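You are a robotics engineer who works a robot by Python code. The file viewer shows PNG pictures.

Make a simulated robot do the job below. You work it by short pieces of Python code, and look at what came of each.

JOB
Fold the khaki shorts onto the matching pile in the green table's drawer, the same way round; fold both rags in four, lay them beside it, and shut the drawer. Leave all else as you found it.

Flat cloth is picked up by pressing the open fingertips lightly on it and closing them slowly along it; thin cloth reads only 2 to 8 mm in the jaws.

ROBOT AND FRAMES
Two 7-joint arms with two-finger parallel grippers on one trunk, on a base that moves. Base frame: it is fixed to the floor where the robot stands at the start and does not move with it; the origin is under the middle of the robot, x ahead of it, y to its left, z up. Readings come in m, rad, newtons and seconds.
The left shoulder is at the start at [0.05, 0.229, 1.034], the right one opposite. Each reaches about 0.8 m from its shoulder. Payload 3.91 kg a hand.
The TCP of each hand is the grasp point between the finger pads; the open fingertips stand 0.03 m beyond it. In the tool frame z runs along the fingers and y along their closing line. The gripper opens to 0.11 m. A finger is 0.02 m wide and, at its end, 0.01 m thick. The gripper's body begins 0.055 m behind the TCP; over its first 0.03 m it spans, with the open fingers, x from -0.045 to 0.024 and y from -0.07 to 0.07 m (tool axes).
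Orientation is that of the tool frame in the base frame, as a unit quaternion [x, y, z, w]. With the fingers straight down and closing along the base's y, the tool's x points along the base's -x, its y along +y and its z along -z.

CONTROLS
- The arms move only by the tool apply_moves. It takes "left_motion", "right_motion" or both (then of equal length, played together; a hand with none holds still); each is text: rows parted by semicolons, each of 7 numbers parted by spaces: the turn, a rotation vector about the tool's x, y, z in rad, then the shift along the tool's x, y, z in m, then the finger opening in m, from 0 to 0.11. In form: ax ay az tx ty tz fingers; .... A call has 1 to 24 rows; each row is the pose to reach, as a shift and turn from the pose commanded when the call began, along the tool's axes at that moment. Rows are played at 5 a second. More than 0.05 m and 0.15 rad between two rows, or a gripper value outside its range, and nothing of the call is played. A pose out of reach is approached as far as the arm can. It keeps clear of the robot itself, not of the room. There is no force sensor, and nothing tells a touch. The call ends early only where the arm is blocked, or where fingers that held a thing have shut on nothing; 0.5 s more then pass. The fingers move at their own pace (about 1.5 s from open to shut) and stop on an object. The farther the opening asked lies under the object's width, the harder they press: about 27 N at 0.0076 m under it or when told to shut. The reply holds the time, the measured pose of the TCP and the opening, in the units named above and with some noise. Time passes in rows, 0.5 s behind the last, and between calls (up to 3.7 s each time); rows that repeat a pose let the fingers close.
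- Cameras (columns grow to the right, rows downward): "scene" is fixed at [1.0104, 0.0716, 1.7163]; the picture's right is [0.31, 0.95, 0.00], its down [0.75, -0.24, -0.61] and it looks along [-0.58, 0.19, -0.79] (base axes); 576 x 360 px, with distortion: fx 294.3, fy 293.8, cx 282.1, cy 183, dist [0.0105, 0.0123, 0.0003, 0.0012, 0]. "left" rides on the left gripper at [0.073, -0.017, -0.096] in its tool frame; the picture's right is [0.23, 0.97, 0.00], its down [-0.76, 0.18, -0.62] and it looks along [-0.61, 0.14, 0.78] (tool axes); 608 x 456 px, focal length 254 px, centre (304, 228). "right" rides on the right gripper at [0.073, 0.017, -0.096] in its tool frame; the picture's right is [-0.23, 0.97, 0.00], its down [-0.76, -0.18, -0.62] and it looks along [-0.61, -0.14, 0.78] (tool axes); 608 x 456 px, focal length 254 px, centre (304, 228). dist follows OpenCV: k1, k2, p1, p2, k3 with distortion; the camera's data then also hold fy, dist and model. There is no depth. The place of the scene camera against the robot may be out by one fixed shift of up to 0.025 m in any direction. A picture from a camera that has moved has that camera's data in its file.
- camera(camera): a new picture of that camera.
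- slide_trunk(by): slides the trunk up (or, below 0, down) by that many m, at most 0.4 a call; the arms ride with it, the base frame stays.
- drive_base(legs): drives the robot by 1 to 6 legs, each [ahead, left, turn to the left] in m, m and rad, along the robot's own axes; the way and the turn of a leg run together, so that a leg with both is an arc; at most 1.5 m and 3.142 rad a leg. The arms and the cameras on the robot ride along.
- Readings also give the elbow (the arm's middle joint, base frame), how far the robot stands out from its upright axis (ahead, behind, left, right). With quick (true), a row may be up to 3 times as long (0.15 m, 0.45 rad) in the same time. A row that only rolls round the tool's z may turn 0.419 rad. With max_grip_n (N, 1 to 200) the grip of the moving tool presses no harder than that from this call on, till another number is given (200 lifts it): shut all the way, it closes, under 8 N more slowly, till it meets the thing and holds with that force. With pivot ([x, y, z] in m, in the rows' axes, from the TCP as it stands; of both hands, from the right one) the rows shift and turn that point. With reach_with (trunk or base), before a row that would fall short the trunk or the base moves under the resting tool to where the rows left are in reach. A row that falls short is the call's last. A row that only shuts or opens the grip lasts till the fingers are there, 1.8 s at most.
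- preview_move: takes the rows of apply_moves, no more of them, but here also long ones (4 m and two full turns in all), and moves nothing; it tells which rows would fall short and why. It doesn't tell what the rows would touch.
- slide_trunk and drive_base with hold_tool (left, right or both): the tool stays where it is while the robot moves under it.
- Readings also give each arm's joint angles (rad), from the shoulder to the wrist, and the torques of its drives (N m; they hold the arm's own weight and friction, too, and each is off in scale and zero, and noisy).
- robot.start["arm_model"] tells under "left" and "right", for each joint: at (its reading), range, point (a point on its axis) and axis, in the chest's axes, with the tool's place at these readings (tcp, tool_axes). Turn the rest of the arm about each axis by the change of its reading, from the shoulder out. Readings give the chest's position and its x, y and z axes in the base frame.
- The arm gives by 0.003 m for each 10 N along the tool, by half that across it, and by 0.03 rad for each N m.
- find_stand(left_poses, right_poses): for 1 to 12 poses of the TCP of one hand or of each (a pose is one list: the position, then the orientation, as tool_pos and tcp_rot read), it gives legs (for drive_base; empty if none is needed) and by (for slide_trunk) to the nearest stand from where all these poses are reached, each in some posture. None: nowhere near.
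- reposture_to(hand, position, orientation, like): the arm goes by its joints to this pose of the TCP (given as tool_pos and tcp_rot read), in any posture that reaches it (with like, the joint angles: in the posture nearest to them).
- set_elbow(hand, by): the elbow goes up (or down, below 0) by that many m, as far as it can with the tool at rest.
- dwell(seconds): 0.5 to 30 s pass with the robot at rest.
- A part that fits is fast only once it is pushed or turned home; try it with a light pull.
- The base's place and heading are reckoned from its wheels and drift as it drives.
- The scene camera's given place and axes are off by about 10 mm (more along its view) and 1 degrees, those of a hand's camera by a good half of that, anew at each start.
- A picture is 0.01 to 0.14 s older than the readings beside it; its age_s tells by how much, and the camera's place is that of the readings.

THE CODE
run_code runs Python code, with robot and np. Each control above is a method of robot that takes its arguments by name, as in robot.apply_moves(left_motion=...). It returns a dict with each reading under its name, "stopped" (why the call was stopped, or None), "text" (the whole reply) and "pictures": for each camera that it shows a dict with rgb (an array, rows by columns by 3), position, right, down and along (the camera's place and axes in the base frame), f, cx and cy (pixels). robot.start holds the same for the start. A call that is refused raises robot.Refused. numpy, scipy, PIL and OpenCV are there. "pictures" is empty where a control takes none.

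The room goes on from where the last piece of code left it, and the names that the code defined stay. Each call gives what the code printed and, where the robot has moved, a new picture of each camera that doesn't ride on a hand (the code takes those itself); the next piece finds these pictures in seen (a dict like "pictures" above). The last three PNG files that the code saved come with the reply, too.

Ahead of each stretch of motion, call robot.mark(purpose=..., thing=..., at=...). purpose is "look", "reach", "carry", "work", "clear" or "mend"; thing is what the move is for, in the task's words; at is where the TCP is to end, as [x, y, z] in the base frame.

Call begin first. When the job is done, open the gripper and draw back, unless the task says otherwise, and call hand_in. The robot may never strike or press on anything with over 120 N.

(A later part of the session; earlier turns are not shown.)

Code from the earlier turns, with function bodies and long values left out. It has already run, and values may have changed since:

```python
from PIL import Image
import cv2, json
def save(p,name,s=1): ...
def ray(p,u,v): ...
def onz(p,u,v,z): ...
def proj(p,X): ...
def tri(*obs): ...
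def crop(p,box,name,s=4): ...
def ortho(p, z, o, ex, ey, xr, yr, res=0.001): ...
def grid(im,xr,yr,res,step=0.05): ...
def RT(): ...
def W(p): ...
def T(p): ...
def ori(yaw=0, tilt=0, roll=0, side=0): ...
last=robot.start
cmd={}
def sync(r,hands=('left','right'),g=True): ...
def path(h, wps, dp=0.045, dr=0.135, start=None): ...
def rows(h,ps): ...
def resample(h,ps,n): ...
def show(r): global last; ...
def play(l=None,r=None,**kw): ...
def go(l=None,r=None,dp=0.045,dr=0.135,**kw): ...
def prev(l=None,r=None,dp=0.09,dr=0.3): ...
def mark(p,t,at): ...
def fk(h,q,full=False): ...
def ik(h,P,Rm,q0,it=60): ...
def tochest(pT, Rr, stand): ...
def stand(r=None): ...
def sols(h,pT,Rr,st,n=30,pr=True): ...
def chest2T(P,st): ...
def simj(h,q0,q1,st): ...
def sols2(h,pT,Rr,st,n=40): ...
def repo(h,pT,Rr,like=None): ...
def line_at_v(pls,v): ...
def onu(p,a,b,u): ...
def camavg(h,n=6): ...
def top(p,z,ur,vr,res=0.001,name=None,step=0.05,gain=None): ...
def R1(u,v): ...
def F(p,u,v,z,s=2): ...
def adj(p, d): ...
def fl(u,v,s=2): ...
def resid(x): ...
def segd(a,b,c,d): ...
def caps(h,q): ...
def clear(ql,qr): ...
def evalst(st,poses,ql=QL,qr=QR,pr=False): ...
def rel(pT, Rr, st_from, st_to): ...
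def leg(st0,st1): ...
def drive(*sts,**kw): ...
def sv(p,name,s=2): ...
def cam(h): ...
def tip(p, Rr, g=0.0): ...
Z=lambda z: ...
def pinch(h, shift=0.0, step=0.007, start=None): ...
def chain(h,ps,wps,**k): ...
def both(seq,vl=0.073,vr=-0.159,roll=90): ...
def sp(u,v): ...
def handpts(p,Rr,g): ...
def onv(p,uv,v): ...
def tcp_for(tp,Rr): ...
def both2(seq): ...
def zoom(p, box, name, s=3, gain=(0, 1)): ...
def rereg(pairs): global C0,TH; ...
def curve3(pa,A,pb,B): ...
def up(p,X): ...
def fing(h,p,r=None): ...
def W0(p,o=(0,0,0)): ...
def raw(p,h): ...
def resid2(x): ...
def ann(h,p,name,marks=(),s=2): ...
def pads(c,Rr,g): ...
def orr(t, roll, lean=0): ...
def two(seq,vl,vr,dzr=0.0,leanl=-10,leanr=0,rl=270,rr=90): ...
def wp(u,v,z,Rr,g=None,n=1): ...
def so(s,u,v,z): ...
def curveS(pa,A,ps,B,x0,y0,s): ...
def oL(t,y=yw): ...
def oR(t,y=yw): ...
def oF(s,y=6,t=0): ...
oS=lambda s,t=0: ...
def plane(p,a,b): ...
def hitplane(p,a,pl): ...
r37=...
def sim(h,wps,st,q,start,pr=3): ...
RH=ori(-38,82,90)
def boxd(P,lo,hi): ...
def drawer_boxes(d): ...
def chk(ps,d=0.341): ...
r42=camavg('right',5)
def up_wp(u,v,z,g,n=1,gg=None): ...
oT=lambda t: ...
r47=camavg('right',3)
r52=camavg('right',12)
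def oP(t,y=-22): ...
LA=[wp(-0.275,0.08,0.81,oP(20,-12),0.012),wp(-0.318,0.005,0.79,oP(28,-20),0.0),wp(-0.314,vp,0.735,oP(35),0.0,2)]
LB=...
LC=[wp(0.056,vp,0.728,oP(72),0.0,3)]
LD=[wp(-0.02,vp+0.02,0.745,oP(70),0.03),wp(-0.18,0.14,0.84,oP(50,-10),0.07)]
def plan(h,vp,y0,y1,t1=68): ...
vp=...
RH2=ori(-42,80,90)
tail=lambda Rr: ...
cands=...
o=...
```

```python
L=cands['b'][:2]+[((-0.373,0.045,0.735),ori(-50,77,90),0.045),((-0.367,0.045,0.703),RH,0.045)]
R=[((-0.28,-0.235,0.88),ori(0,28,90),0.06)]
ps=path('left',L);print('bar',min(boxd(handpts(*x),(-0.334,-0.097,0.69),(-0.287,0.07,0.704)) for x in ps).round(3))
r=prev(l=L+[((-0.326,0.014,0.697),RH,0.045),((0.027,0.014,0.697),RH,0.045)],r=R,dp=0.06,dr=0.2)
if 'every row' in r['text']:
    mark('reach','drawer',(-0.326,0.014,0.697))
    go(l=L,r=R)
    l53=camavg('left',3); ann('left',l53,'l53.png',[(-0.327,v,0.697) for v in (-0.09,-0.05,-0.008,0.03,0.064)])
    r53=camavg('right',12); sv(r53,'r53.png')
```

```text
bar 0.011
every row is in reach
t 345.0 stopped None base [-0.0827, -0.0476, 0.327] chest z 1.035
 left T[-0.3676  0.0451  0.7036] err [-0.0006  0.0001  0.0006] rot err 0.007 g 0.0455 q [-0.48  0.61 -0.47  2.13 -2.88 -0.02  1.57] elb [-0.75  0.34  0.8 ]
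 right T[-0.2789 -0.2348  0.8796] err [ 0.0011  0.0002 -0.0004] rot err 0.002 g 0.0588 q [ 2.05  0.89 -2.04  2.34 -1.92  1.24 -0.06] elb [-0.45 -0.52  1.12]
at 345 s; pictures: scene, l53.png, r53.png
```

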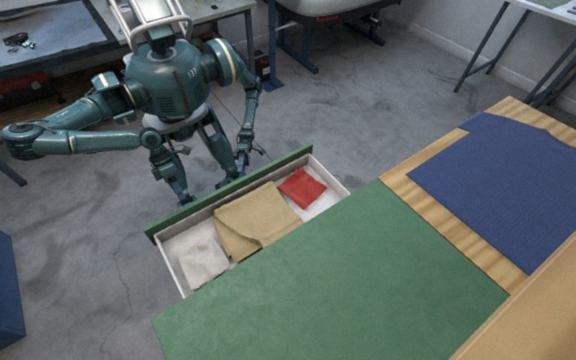

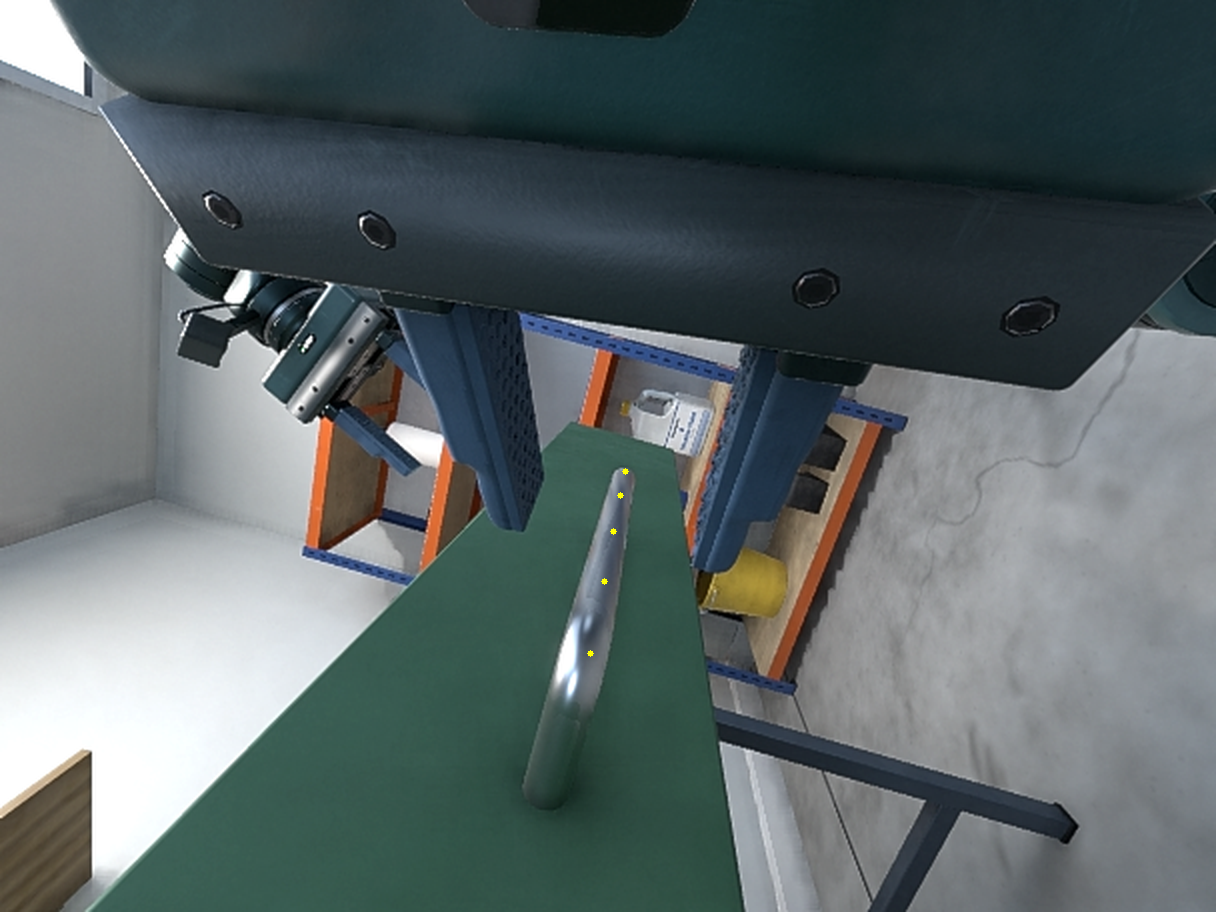

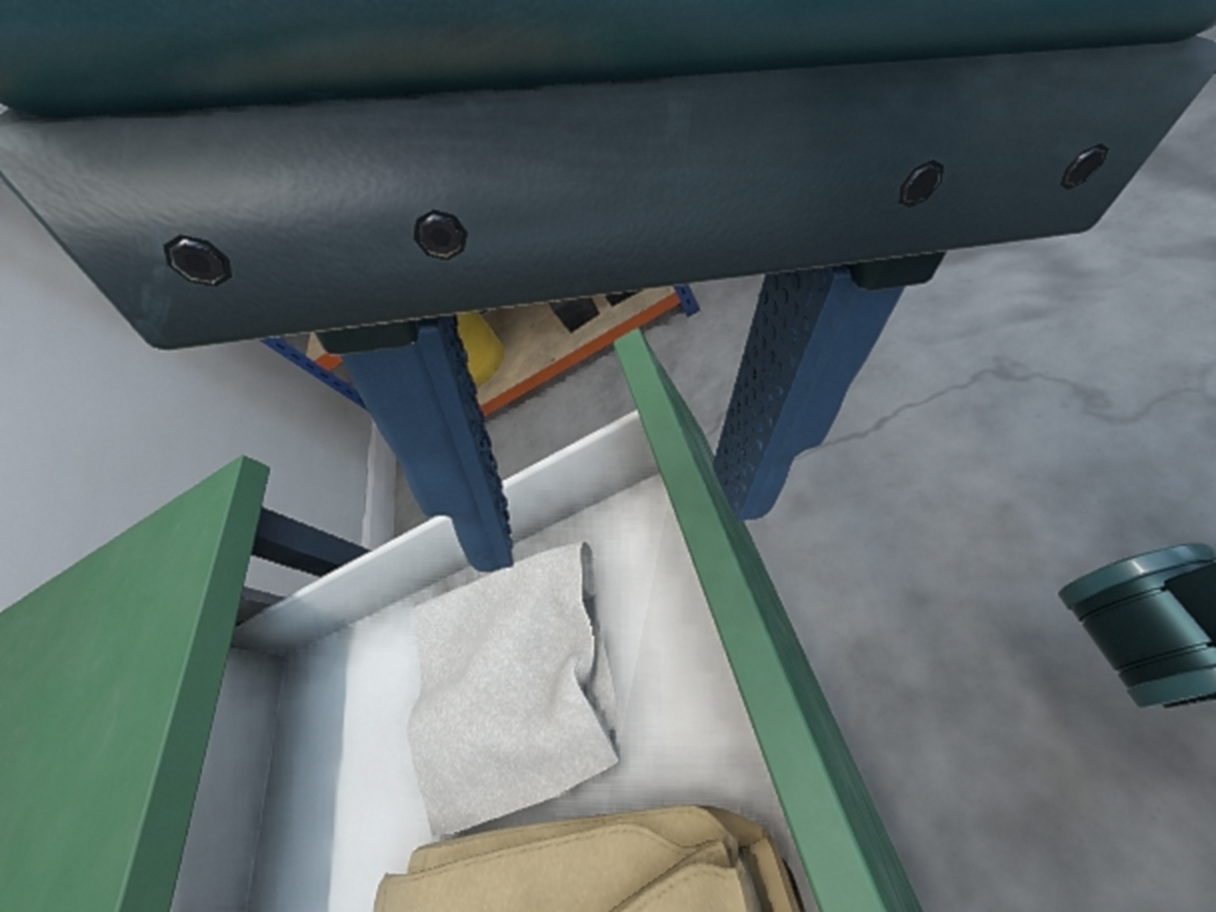

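```python
zoom(r53,(380,520,660,860),'a.png',3,(90,2.2))
from scipy.ndimage import gaussian_filter as gf
zs=np.arange(0.655,0.72,0.0015);S=[]
def hp(im):
    g=im.astype(float).mean(2);return gf(g,1.2)-gf(g,6)
for z in zs:
    a=hp(top(r52,z,(-0.2,0.01),(-0.37,-0.17),0.0007,None,0));b=hp(top(r53,z,(-0.2,0.01),(-0.37,-0.17),0.0007,None,0))
    a=a/np.sqrt(gf(a*a,4)+0.05);b=b/np.sqrt(gf(b*b,4)+0.05)
    S.append(gf(a*b,9))
S=np.array(S);zz=zs[S.argmax(0)];cf=S.max(0)
np.set_printoptions(linewidth=200)
print(np.where(cf>0.25,(zz*1000).round(),0)[10::20,10::20].astype(int))
```

```text
[[  0   0   0 655 655 659 665 679 655 655 656 655 719 676]
 [  0   0   0 659 659 659 674 682 665 680 662   0 679 674]
 [  0   0   0   0 674   0 679   0   0 719 670 686 676 667]
 [  0   0   0 676 680 683 683 673 673 673 673 676 674 665]
 [  0 655 674 679 682 685 685 682 674 673 673 676 676 667]
 [  0 665 673 679 683 686 686 685 676 673 673 674 679 704]
 [  0 674 673 674 683 686 686 686 683 674 673 674 674   0]
 [  0 694 673 677 682 682 682 685 685 682 677 676 674 673]
 [  0 710 674 682 680 676 679 683 685 683 682 695 670 667]
 [  0 719 676 682 682 673 673 674 679 683 682 680 670 673]
 [  0 668 677 683 685 679 673 671 674 680 682 682 667 679]
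 [  0 670 671 682 685 688 676 673 679 682 683 683 670 676]
 [  0 668 671 677 682 677 676 679 683 685 685 685 691 679]
 [673 677 673   0 659 661 659 680   0   0 685   0 691 679]
 [683 691 677 680 662 694 659 662 700 700 686 670 665 677]]
at 345 s; pictures: a.png
```

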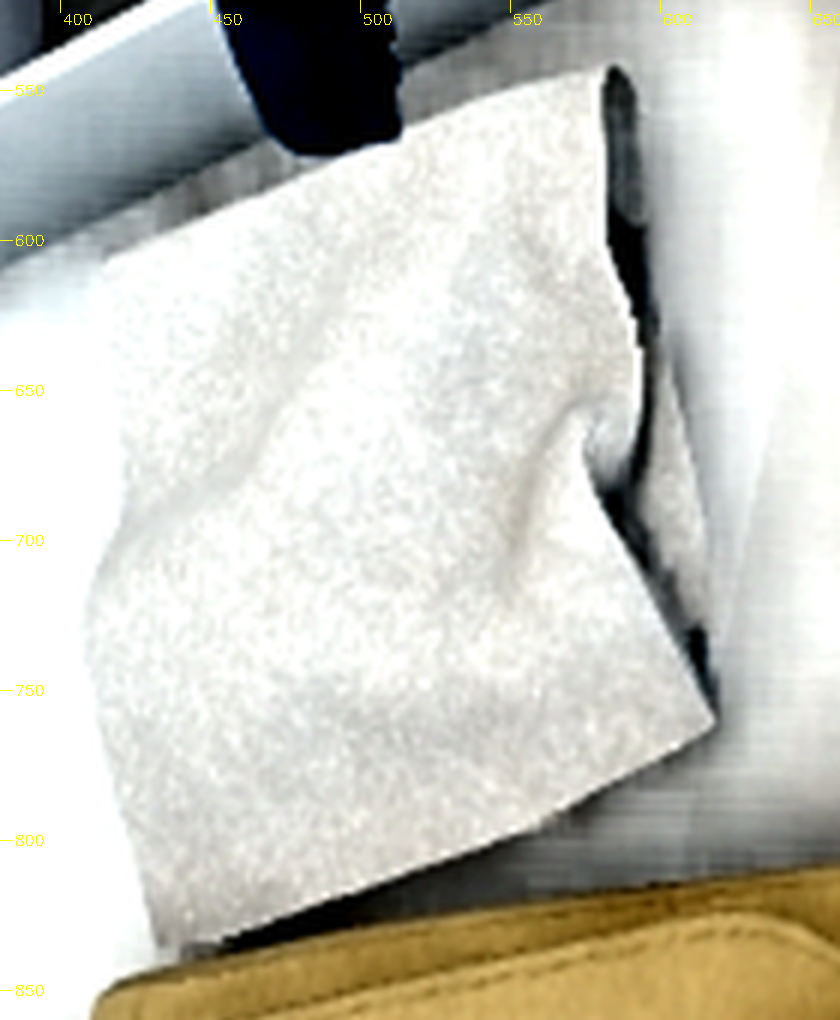

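```python
def hmap(p1,p2,zs,ur,vr,sh=(0,0),res=0.0007):
    S=[]
    for z in zs:
        a=hp(top(p1,z,ur,vr,res,None,0));b=hp(top(p2,z,(ur[0]+sh[0],ur[1]+sh[0]),(vr[0]+sh[1],vr[1]+sh[1]),res,None,0))
        n0=min(a.shape[0],b.shape[0]);n1=min(a.shape[1],b.shape[1]);a=a[:n0,:n1];b=b[:n0,:n1]
        a=a/np.sqrt(gf(a*a,4)+0.05);b=b/np.sqrt(gf(b*b,4)+0.05);S.append(gf(a*b,8))
    S=np.array(S);return zs[S.argmax(0)],S.max(0)
best=[]
for dv in np.arange(-0.012,0.0121,0.0015):
    zz,cf=hmap(r42,r37,np.arange(0.795,0.83,0.001),(0.02,0.16),(-0.31,-0.17),(0.003,dv));best.append((cf.mean(),dv))
print(np.round(best,4).T);dv=max(best)[1]
zz,cf=hmap(r42,r37,np.arange(0.795,0.835,0.0007),(0.0,0.18),(-0.33,-0.14),(0.003,dv))
print(np.where(cf>0.22,(zz*1000).round()-797,0)[10::20,10::20].astype(int))
z2,c2=hmap(r52,r53,np.arange(0.66,0.70,0.001),(-0.185,-0.005),(-0.365,-0.175))
def col(z,c,z0): 
    im=cv2.applyColorMap(np.clip((z-z0)/0.03*255,0,255).astype(np.uint8),cv2.COLORMAP_JET)[:,:,::-1].copy();im[c<0.22]=0;return cv2.resize(im,(540,510),interpolation=cv2.INTER_NEAREST)
Image.fromarray(np.hstack([col(zz,cf,0.797),col(z2,c2,0.663)])).save('h.png')
zoom(r47,(560,520,920,880),'b.png',3,(60,1.8))
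```

```text
[[ 0.2824  0.2871  0.2804  0.2906  0.2804  0.2448  0.2486  0.2511  0.2477  0.2497  0.2406  0.237   0.245   0.252   0.2648  0.2648  0.2581]
 [-0.012  -0.0105 -0.009  -0.0075 -0.006  -0.0045 -0.003  -0.0015 -0.      0.0015  0.003   0.0045  0.006   0.0075  0.009   0.0105  0.012 ]]
[[ 0  0  0 -1 -1 22  6  6  8  0  0  0  0  0]
 [ 0  0  8  7  7 10 11  8  9 13 20 23  0  0]
 [ 0  0  0  0  0  0  0  0  9 13  0 20 16  3]
 [ 0  0  0 20 36  9 13  8  8 10 15 20 17 -1]
 [ 0  0  0 27  0 27  0 10 10 15 16 22 19  0]
 [ 0  0  0 34  2 27 11 11 14 16  2  0  0 -2]
 [ 0  0  0  0  3 10  9 11 13  0  9  0  0 26]
 [ 0 -2  0  0 18 32 11 10  0 20 15 16 14  9]
 [ 0 -2  0 27  2 37 11  4 32  0 26  9  9  4]
 [ 0  0  0  0  0 11 10  9 21 13  0 16 10  2]
 [ 0  0  0  0 33 22  2 10 11 13 15 18  7 -1]
 [ 0 37  0  0 35 13 13 14  8  0 16 16  8  4]
 [ 0  0  0  0  0  2  2  2  3  4 30 15 12 12]]
at 345 s; pictures: h.png, b.png
```

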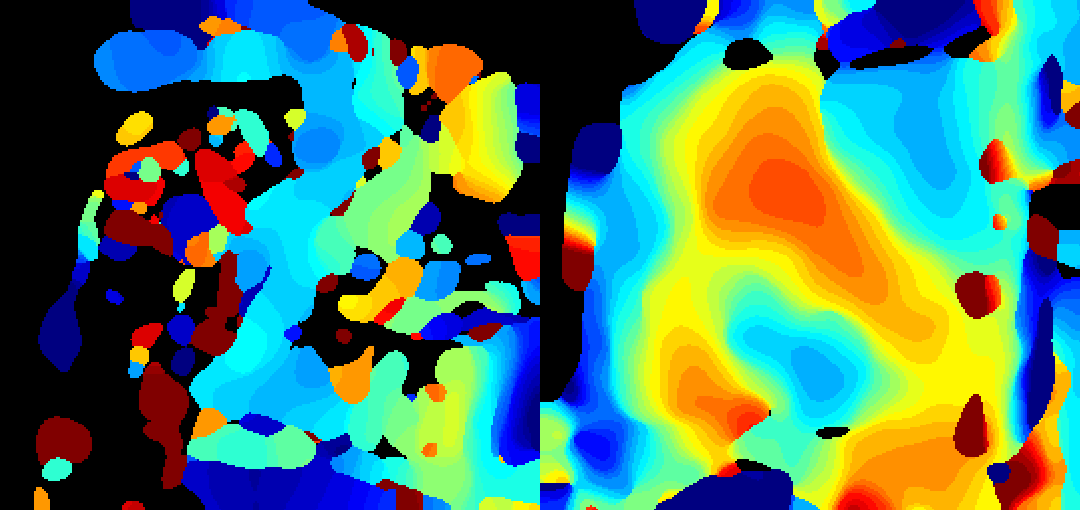

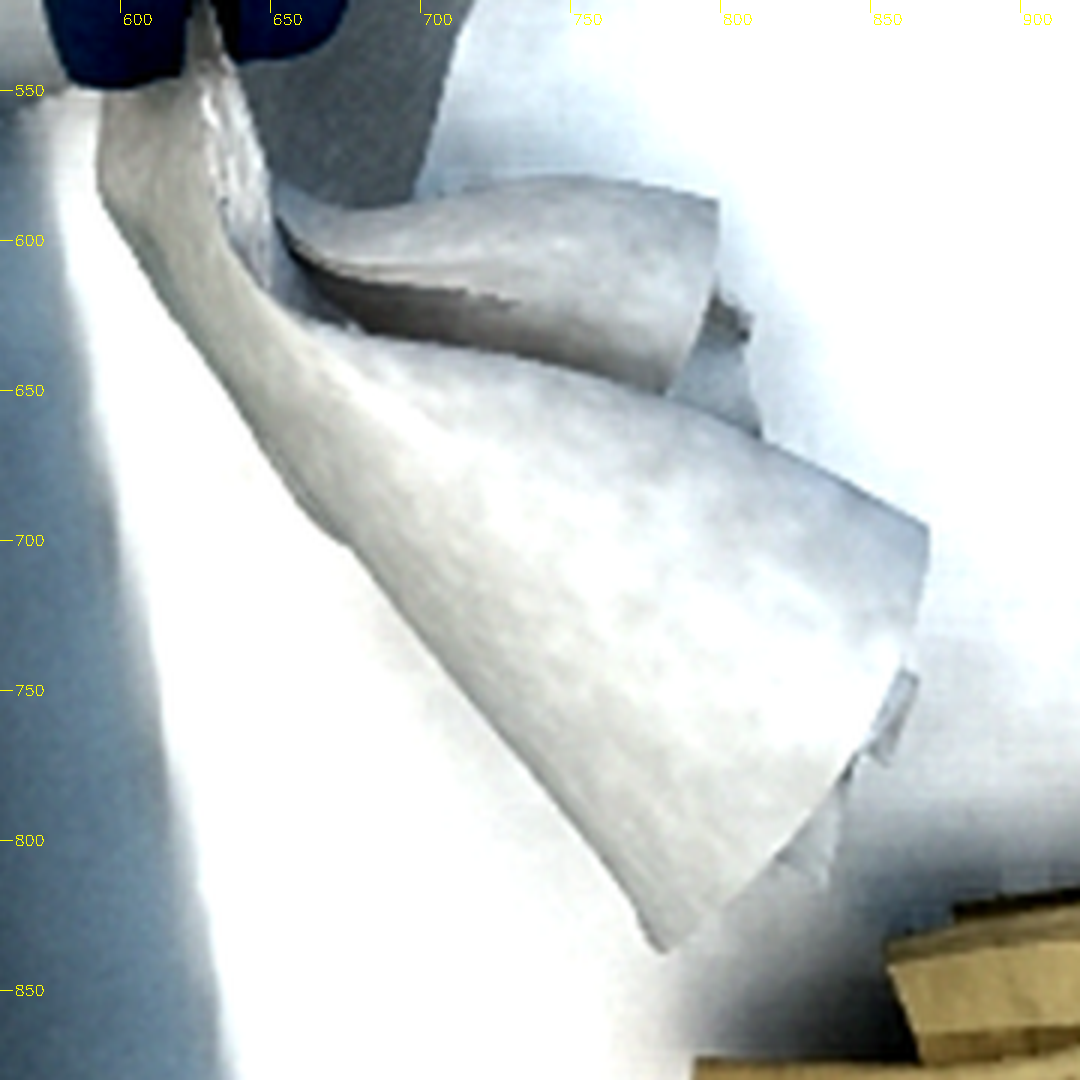

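```python
R=[((-0.18,-0.215,0.85),ori(0,20,90),0.09),((-0.075,-0.205,0.785),ori(0,12,90),0.11)]
chk(path('right',R),0.341)
r=prev(r=R)
if 'every row' in r['text']:
    mark('look','white rag',R[-1][0])
    go(r=R)
    r54=camavg('right',16); sv(r54,'r54.png')
    top(r54,0.672,(-0.2,0.03),(-0.37,-0.15),0.00025,'t.png',0.02,gain=(90,2.2))
```

```text
{'front': np.float64(0.052), 'inner': np.float64(0.087), 'rw': np.float64(0.151), 'lw': np.float64(0.461), 'table': np.float64(0.031), 'pile': np.float64(0.009), 'floor': np.float64(0.074)}
every row is in reach
t 347.4 stopped None base [-0.0827, -0.0476, 0.327] chest z 1.034
 left T[-0.3668  0.0443  0.7042] err [ 0.0002 -0.0007  0.0012] rot err 0.007 g 0.0455 q [-0.48  0.61 -0.47  2.13 -2.88 -0.02  1.57] elb [-0.75  0.34  0.8 ]
 right T[-0.074  -0.2053  0.7846] err [ 0.001  -0.0003 -0.0004] rot err 0.005 g 0.1099 q [ 1.66  0.38 -1.96  1.14 -1.49  1.12 -0.79] elb [-0.34 -0.38  1.05]
at 347 s; pictures: scene, r54.png, t.png
```

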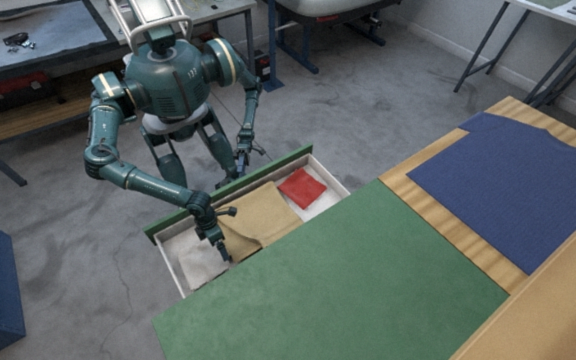

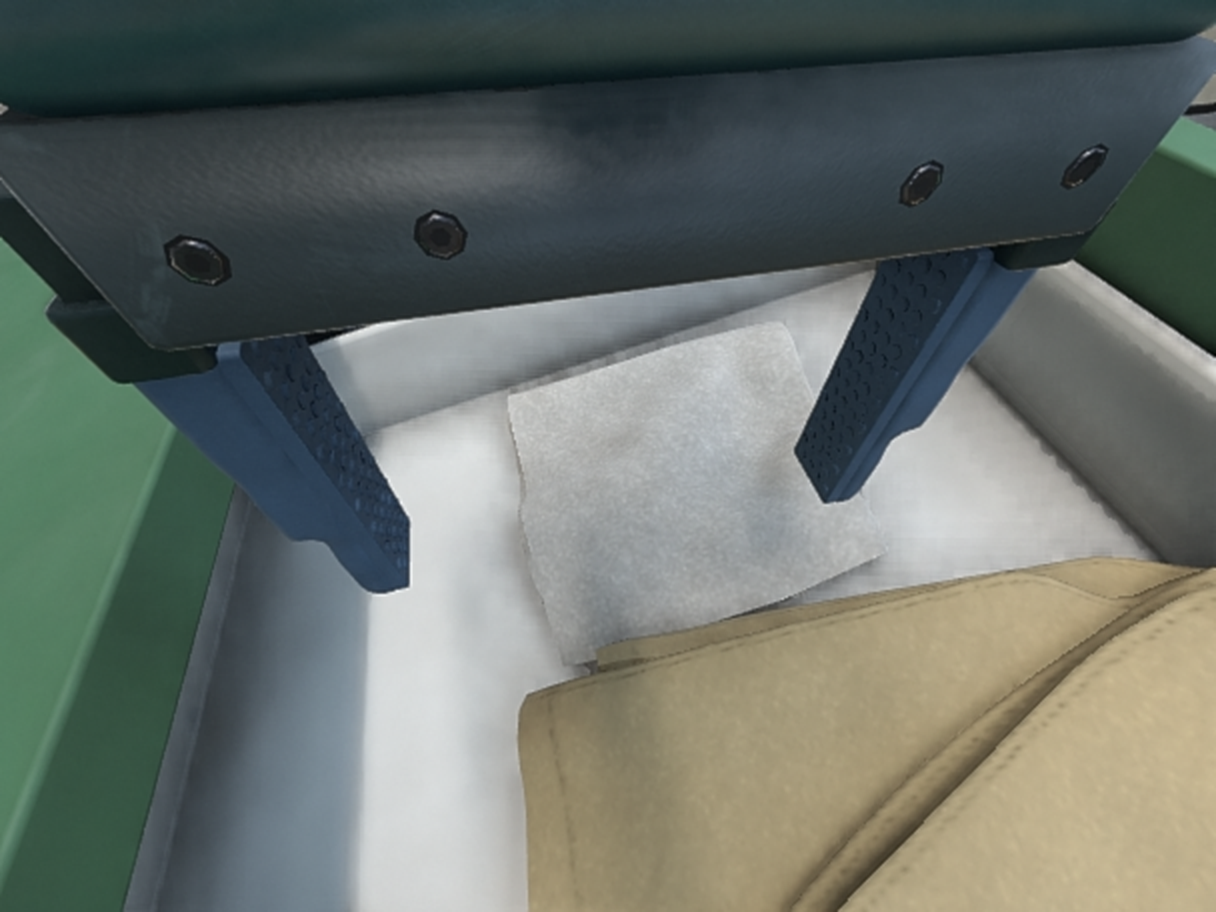

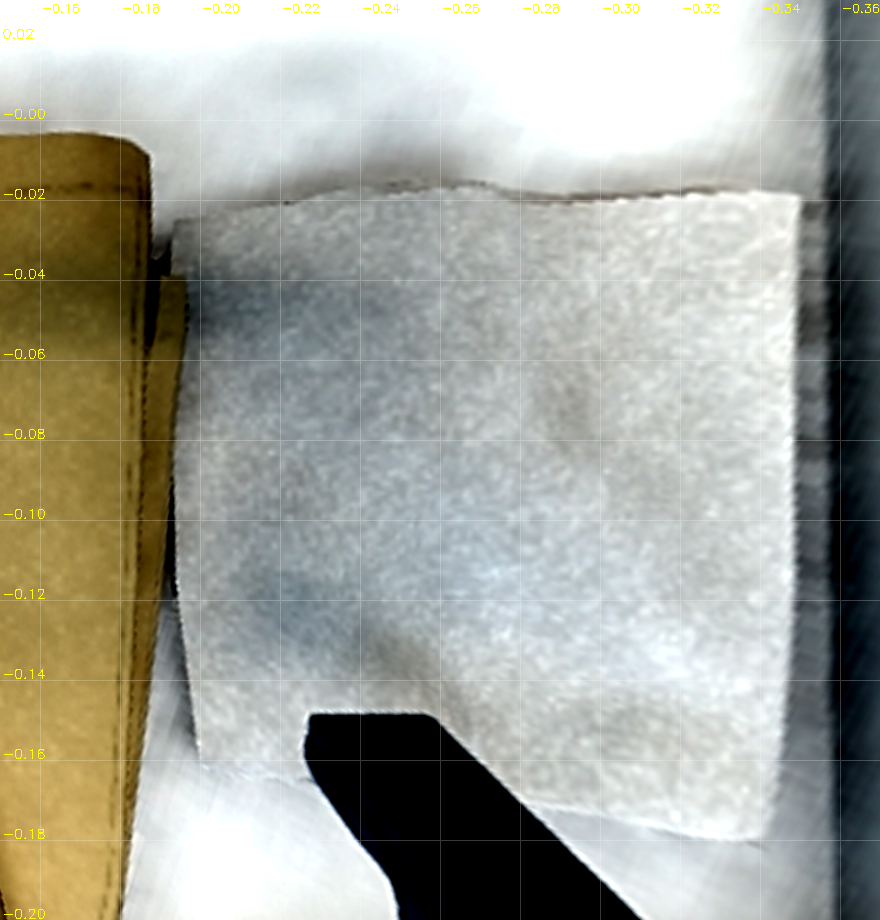

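```python
zoom(r54,(490,560,700,700),'a.png',5,(70,2.2))
def hmap2(p1,p2,zs,ur,vr,res=0.0005,w=7):
    S=[]
    for z in zs:
        A=[]
        for p in (p1,p2):
            g=top(p,z,ur,vr,res,None,0).astype(float).mean(2);a=np.clip(gf(g,1.5)-gf(g,5),-5,5);A.append(a/np.sqrt(gf(a*a,5)+0.05))
        S.append(gf(A[0]*A[1],w))
    S=np.array(S);return zs[S.argmax(0)],S.max(0)
ims=[]
for pa in (r53,r52):
    z3,c3=hmap2(r54,pa,np.arange(0.66,0.70,0.0005),(-0.18,-0.01),(-0.355,-0.185))
    print(np.where(c3>0.3,(z3*1000).round()-663,0)[20::20,20::20].astype(int));ims.append(col(z3,c3,0.663))
Image.fromarray(np.hstack(ims)).save('h.png')
print('far-left corner',T(tri((r54,*fl(562,664)),(r53,*fl(434,836)))[0]),'near-left',T(tri((r54,*fl(887,552)),(r53,*fl(618,761)))[0]),'floor corner',T(tri((r47,*fl(1080,305)),(r52,*fl(772,478)))[0]))
```

```text
[[-1 30  0  0  0  4 13  0  0  3  3  3  4 36 20  3]
 [ 0 15 -2 24 24  7 21 19  0  9 10 10  9 12 14 12]
 [-3  7 11  1 18 20 22 21  0 10 10  9 10 12 14 12]
 [-3 10 33 16 20 21 22 22  0 11 10  9  9 12 14 12]
 [31 10 13 18 21 22 24 23  0 23 11  9  9 11 29 12]
 [36  9 12 17 22 23 24 24 14 16  0 29  9 10 30 13]
 [14  9 11 16 22 23 24 24 23 22 -1 12 10 11 14 14]
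 [13  9  0 17 20 20 20 23 24 23 21 17 13 12 32 11]
 [10  9 13 19 18 17 17 19 22 23 22 20 16 14 15 13]
 [11 11 12 19 18 13 13 17 20 22 22 21 19 35 31 15]
 [10 11 20 20 17 22 10 13 12 15 21 22 21 19 17 13]
 [17 13 20 21 19 12 10  9  9 11 18 20 21 20 17 14]
 [13 13 19  0 34 17 13  9  8 10 13 18 19 19 17 15]
 [ 9 13 18  7  4  9 33  0 10 12 16 19 21 36 16 15]
 [-3 -3 16 -3  0  0 34 31 11 21 21 22 22 36 17  0]
 [ 5 17  0  0 -3  0  0  0  0  6 23 22 22 21 18  0]]
[[ 0  0  6 16  0 16 18 17 11  6  6  9 11 13 12 11]
 [ 0  7  8 13 15 19 21 19 14 10 10 10 10 13 14 11]
 [ 0  9 12 14 18 21 22 21 15 11 11 10 10 13 15 12]
 [17 11 13 17 20 22 23 22  0 12 10  9 10 12 14 12]
 [11 10 14 19 21 23 24 23  0 14 12 10  9 11 14 12]
 [13  9 13 18 23 24 24 25 22 17 14 12 10 10 14 12]
 [13  9 11 16 22 23 24 25 24 22 17 14 11 11 15 13]
 [10 10 12 18 20 20 21 23 24 24 21 17 13 13 31 14]
 [ 9  9 14 19 18 16 17 20 23 23 22 21 16 15 15 14]
 [ 9 11 16 19 17 13 14 17 20 22 23 21 19 17 30 15]
 [ 9 11 19 21 16 11 11 13 14 16 21 22 21 19 31 15]
 [ 9 13 20 21 17 12 10  9 10 12 17 21 21 20 32 15]
 [10 14 19 22 23 19 17  9  9 11 14 18 19 19 33 14]
 [ 7 14 17  5  0  0  0  0 10 13 16 20 21 20 16 15]
 [28 27 17  0  0  0  0  0  0 17 21 23 23 36 17 34]
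 [26  0  0  0  0  0  0 33 16  0 24 23 23 21 17 30]]
far-left corner [-0.0225 -0.1963  0.6617] near-left [-0.1623 -0.2011  0.6688] floor corner [-0.2532 -0.3673  0.6606]
at 347 s; pictures: a.png, h.png
```

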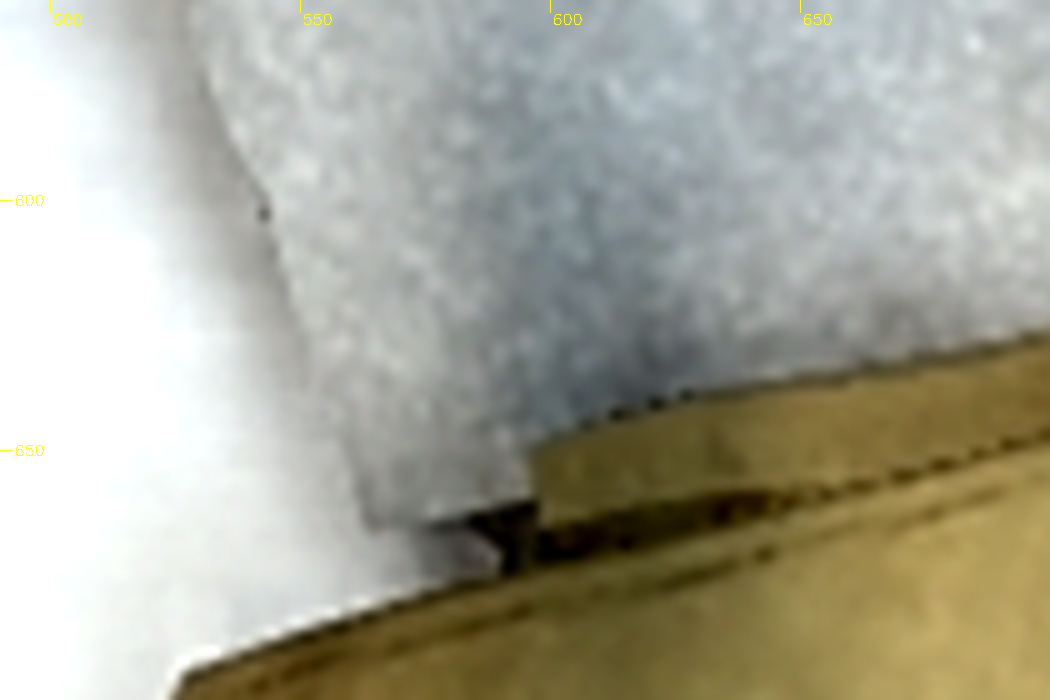

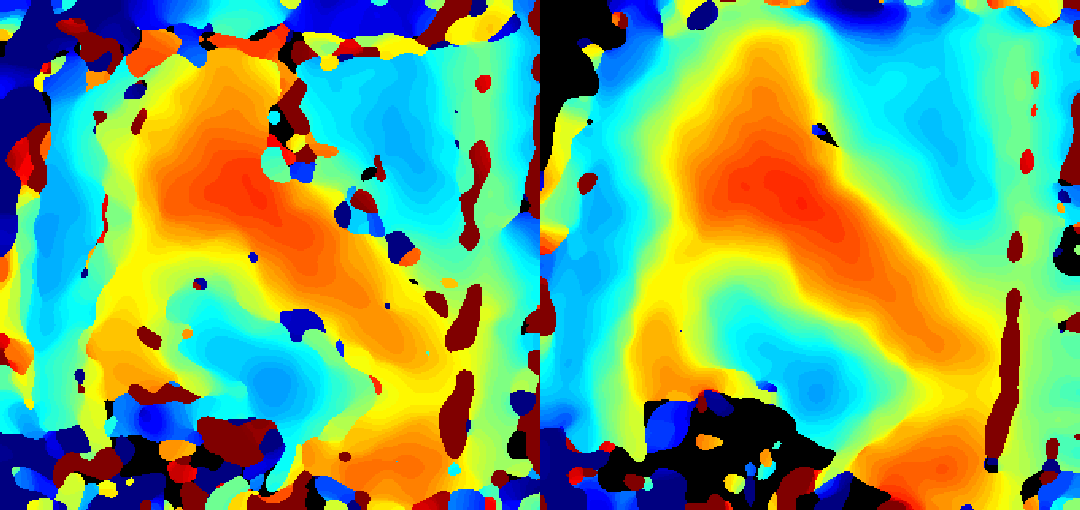

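```python
Lp=path('left',[((-0.326,0.014,0.697),RH,0.045,4),(None,None,0.0,5)])
Rp=path('right',[((-0.13,-0.22,0.86),ori(0,18,90),0.09,3),((-0.29,-0.28,0.92),ori(0,28,90),0.07,6)])
r=robot.preview_move(left_motion=rows('left',Lp),right_motion=rows('right',Rp));print(r['text'])
if 'every row' in r['text']:
    mark('reach','drawer',(-0.326,0.014,0.697))
    r=play(Lp,Rp)
    s25=camavg('scene',6); top(s25,0.7,(-0.35,0.05),(-0.42,0.42),0.0008,'s25.png')
    r=prev(l=[((0.028,0.014,0.697),RH,0.0)],dp=0.04)
```

```text
every row is in reach
t 349.7 stopped None base [-0.0827, -0.0476, 0.327] chest z 1.035
 left T[-0.3258  0.0128  0.6991] err [ 0.0002 -0.0012  0.0021] rot err 0.021 g 0.0133 q [-0.32  0.48 -0.52  2.03 -2.58  0.06  1.24] elb [-0.72  0.3   0.76]
 right T[-0.2893 -0.2801  0.9196] err [ 0.0007 -0.0001 -0.0004] rot err 0.006 g 0.0699 q [ 2.19  1.09 -2.03  2.38 -1.79  1.29 -0.26] elb [-0.5  -0.55  1.12]
every row is in reach
at 350 s; pictures: scene, s25.png
```

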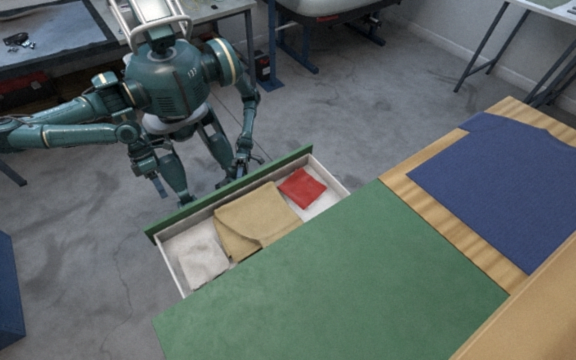

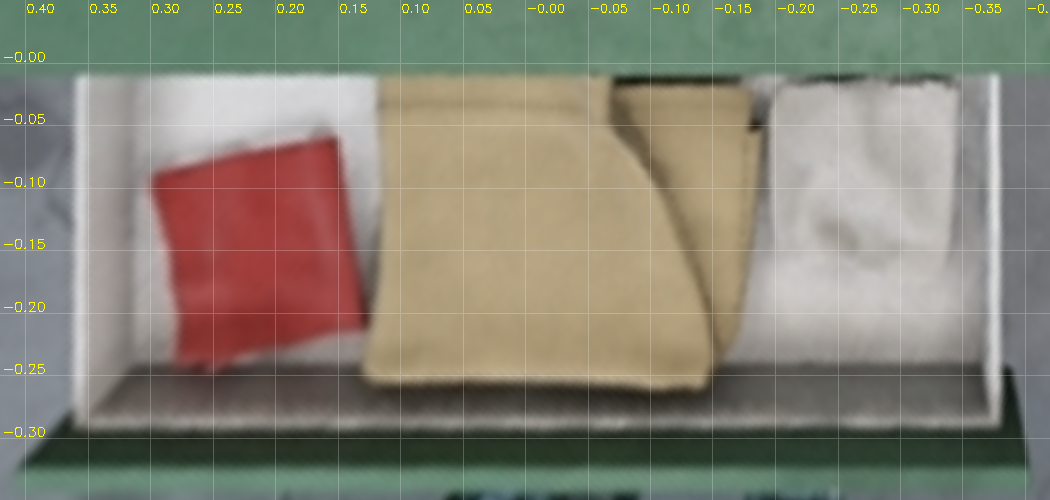

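```python
mark('work','drawer',(0.02,0.013,0.698))
go(l=[((-0.312,0.013,0.698),RH,0.0,1),((-0.02,0.013,0.698),RH,0.0,10),((0.006,0.013,0.698),RH,0.0,2),((0.022,0.013,0.698),RH,0.0,3)])
print(last['left_joint torques'])
l55=camavg('left',3); sv(l55,'l55.png'); r55=camavg('right',4); sv(r55,'r55.png')
```

```text
t 353.2 stopped None base [-0.0827, -0.0476, 0.325] chest z 1.034
 left T[0.0183 0.0137 0.6971] err [-0.0037  0.0007 -0.0009] rot err 0.026 g 0.0129 q [ 1.07  0.15 -1.77  0.47 -2.22 -0.53  2.14] elb [-0.37  0.2   0.88]
 right T[-0.2889 -0.2805  0.92  ] err [ 0.0011 -0.0005  0.    ] rot err 0.003 g 0.0699 q [ 2.19  1.09 -2.03  2.37 -1.78  1.29 -0.27] elb [-0.5  -0.55  1.12]
[19.72, -0.89, 3.37, -2.12, 0.21, -0.16, -0.63]
at 353 s; pictures: scene, l55.png, r55.png
```

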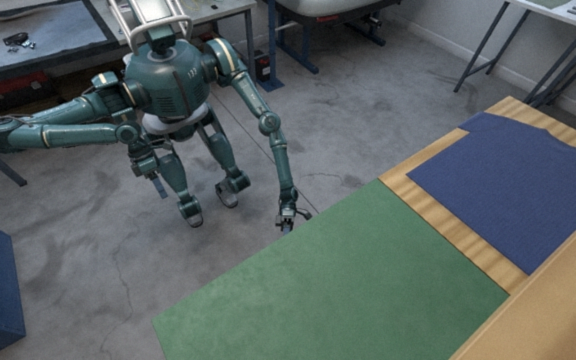

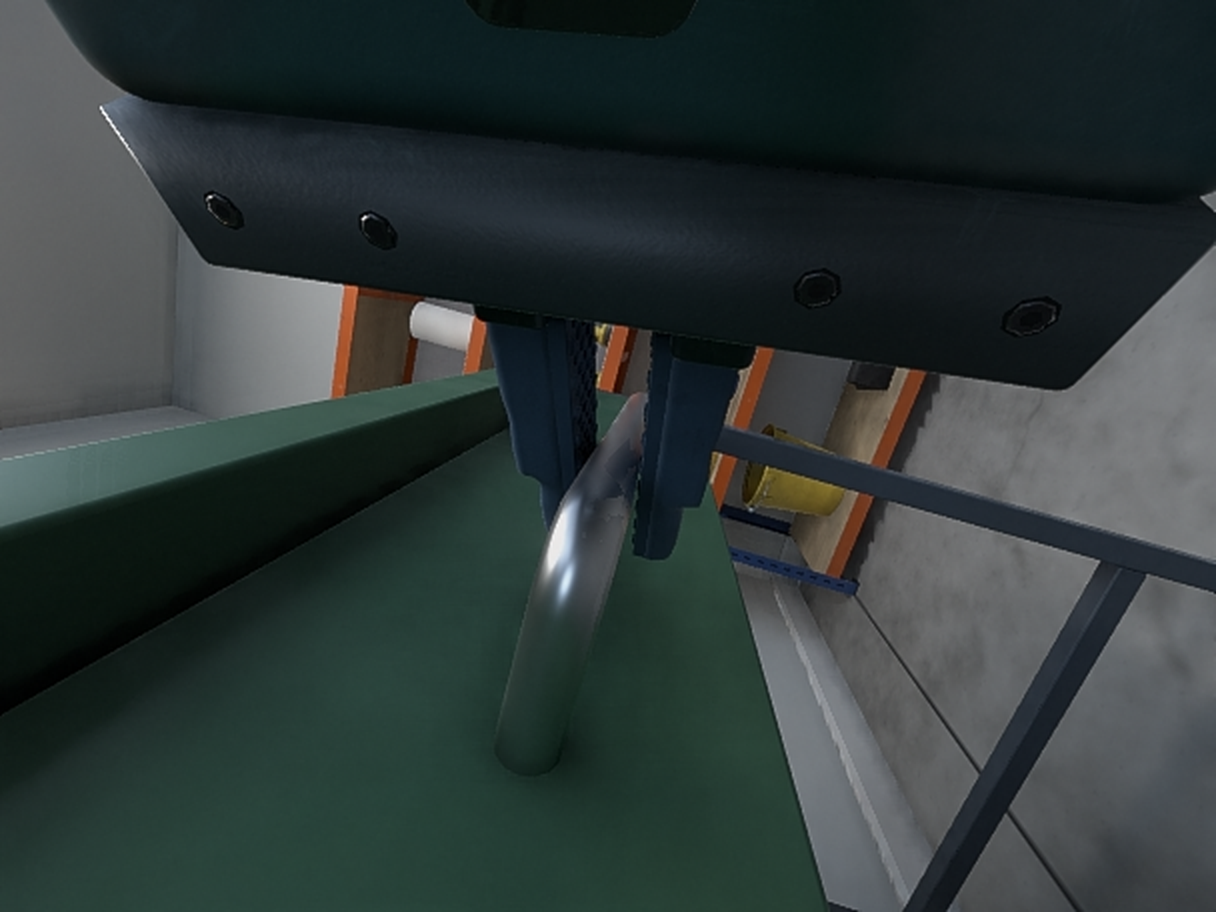

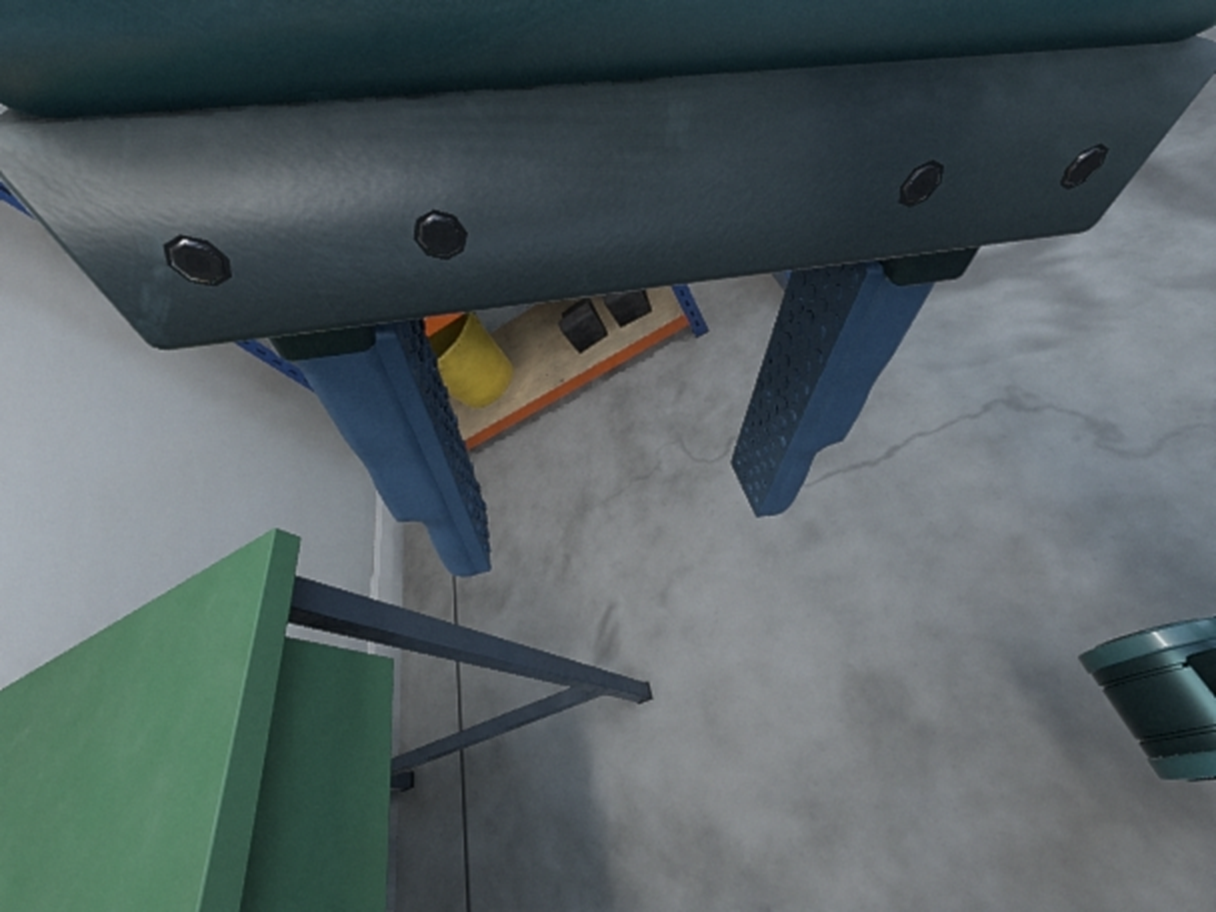

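```python
go(l=[((0.0275,0.013,0.698),RH,0.0,2)])
print(last['left_joint torques'])
l56=camavg('left',3); r56=camavg('right',4)
a=np.abs(r56['rgb'].astype(int)-r55['rgb']).clip(0,60).astype(np.uint8)*4
sv(l56,'l56.png')
```

```text
t 353.8 stopped None base [-0.0835, -0.047, 0.331] chest z 1.034
 left T[0.0223 0.0137 0.6972] err [-0.0052  0.0007 -0.0008] rot err 0.026 g 0.0129 q [ 1.07  0.11 -1.81  0.37 -2.25 -0.56  2.21] elb [-0.37  0.19  0.88]
 right T[-0.2901 -0.2803  0.9205] err [-0.0001 -0.0003  0.0005] rot err 0.005 g 0.0699 q [ 2.19  1.09 -2.03  2.37 -1.78  1.29 -0.26] elb [-0.5  -0.55  1.12]
[21.59, -0.29, 3.66, -3.23, 0.45, 0.7, -0.65]
at 354 s; pictures: scene, l56.png
```

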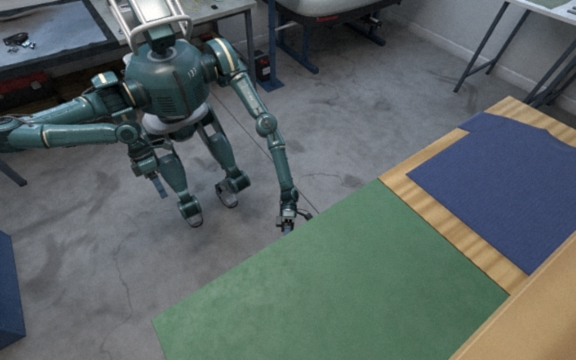

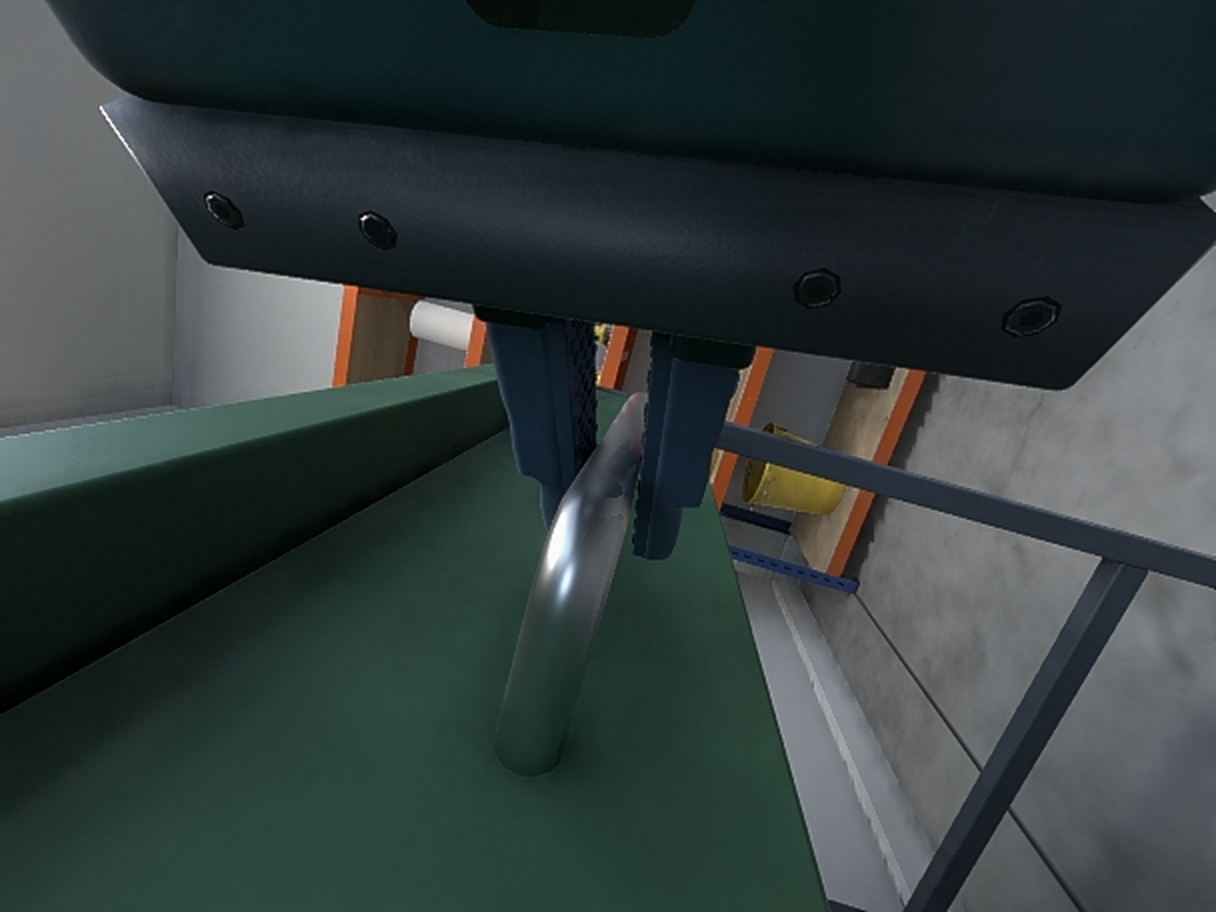

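```python
def rec(p,a,b): return np.round([F(p,*x,0.767)[0] for x in a],4),np.round([F(p,*x,0.765)[0] for x in b],4)
print(rec(l56,[(5,500),(250,440)],[(5,708),(250,573)]))
r=prev(l=[((0.0318,0.013,0.698),RH,0.0,2)])
if 'every row' in r['text']:
    go(l=[((0.0318,0.013,0.698),RH,0.0,2)])
    print(last['left_joint torques'])
    l57=camavg('left',3); sv(l57,'l57.png')
```

```text
(array([0.0319, 0.0321]), array([0.0609, 0.0618]))
every row is in reach
t 354.5 stopped None base [-0.0834, -0.047, 0.331] chest z 1.034
 left T[0.0269 0.0134 0.6967] err [-0.0049  0.0004 -0.0013] rot err 0.026 g 0.0133 q [ 1.06  0.02 -1.86  0.2  -2.28 -0.62  2.32] elb [-0.37  0.16  0.88]
 right T[-0.2903 -0.2805  0.9204] err [-0.0003 -0.0005  0.0004] rot err 0.005 g 0.0699 q [ 2.19  1.09 -2.03  2.37 -1.78  1.29 -0.26] elb [-0.5  -0.55  1.12]
[21.19, 0.26, 2.01, -4.33, 0.61, 1.35, -0.58]
at 355 s; pictures: scene, l57.png
```

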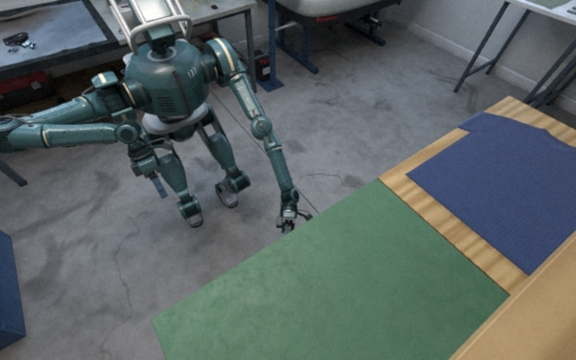

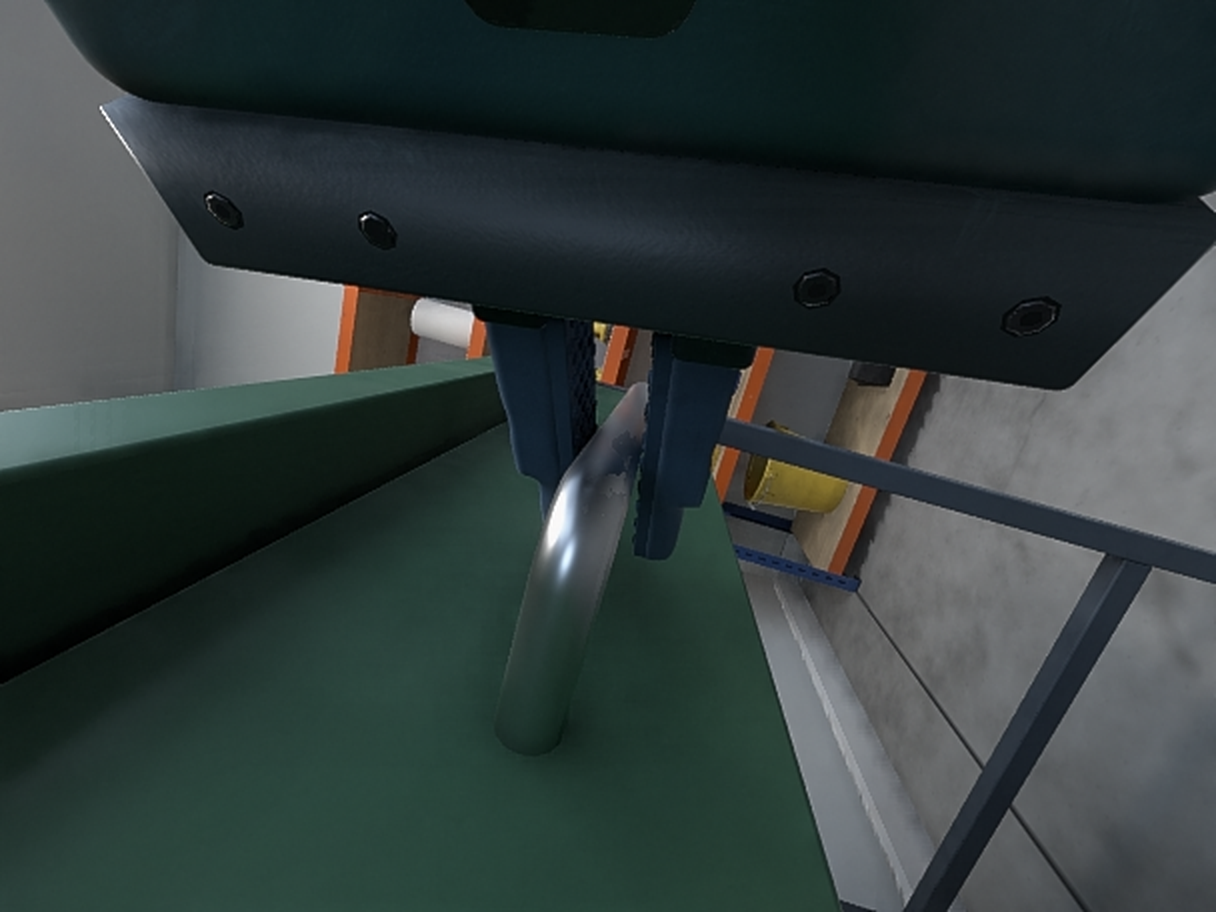

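```python
print(rec(l57,[(5,468),(250,418)],[(5,681),(250,555)]))
L=[((0.026,0.013,0.697),RH,0.03,1),((0.022,0.016,0.697),RH,0.05,2),((-0.045,0.065,0.707),RH,0.06,3),((-0.20,0.16,0.79),ori(-32,68,90),0.07)]
r=prev(l=L)
if 'every row' in r['text']:
    mark('clear','drawer',L[-1][0])
    go(l=L)
    l58=camavg('left',4); sv(l58,'l58.png'); r58=camavg('right',4)
    s26=camavg('scene',6)
    Image.fromarray(np.hstack([robot.start['pictures']['scene']['rgb'],s26['rgb']])).resize((1728,540),Image.LANCZOS).save('cmp.png')
```

```text
(array([0.0322, 0.0321]), array([0.0615, 0.0622]))
every row is in reach
t 357.4 stopped None base [-0.0833, -0.0469, 0.331] chest z 1.034
 left T[-0.1999  0.1593  0.7901] err [ 0.0001 -0.0007  0.0001] rot err 0.001 g 0.0707 q [ 0.11  0.91 -0.39  2.05 -2.35  0.5   1.67] elb [-0.6   0.41  0.84]
 right T[-0.2888 -0.2804  0.9199] err [ 0.0012 -0.0004 -0.0001] rot err 0.004 g 0.0699 q [ 2.19  1.09 -2.03  2.37 -1.78  1.29 -0.27] elb [-0.5  -0.55  1.12]
at 357 s; pictures: scene, l58.png, cmp.png
```

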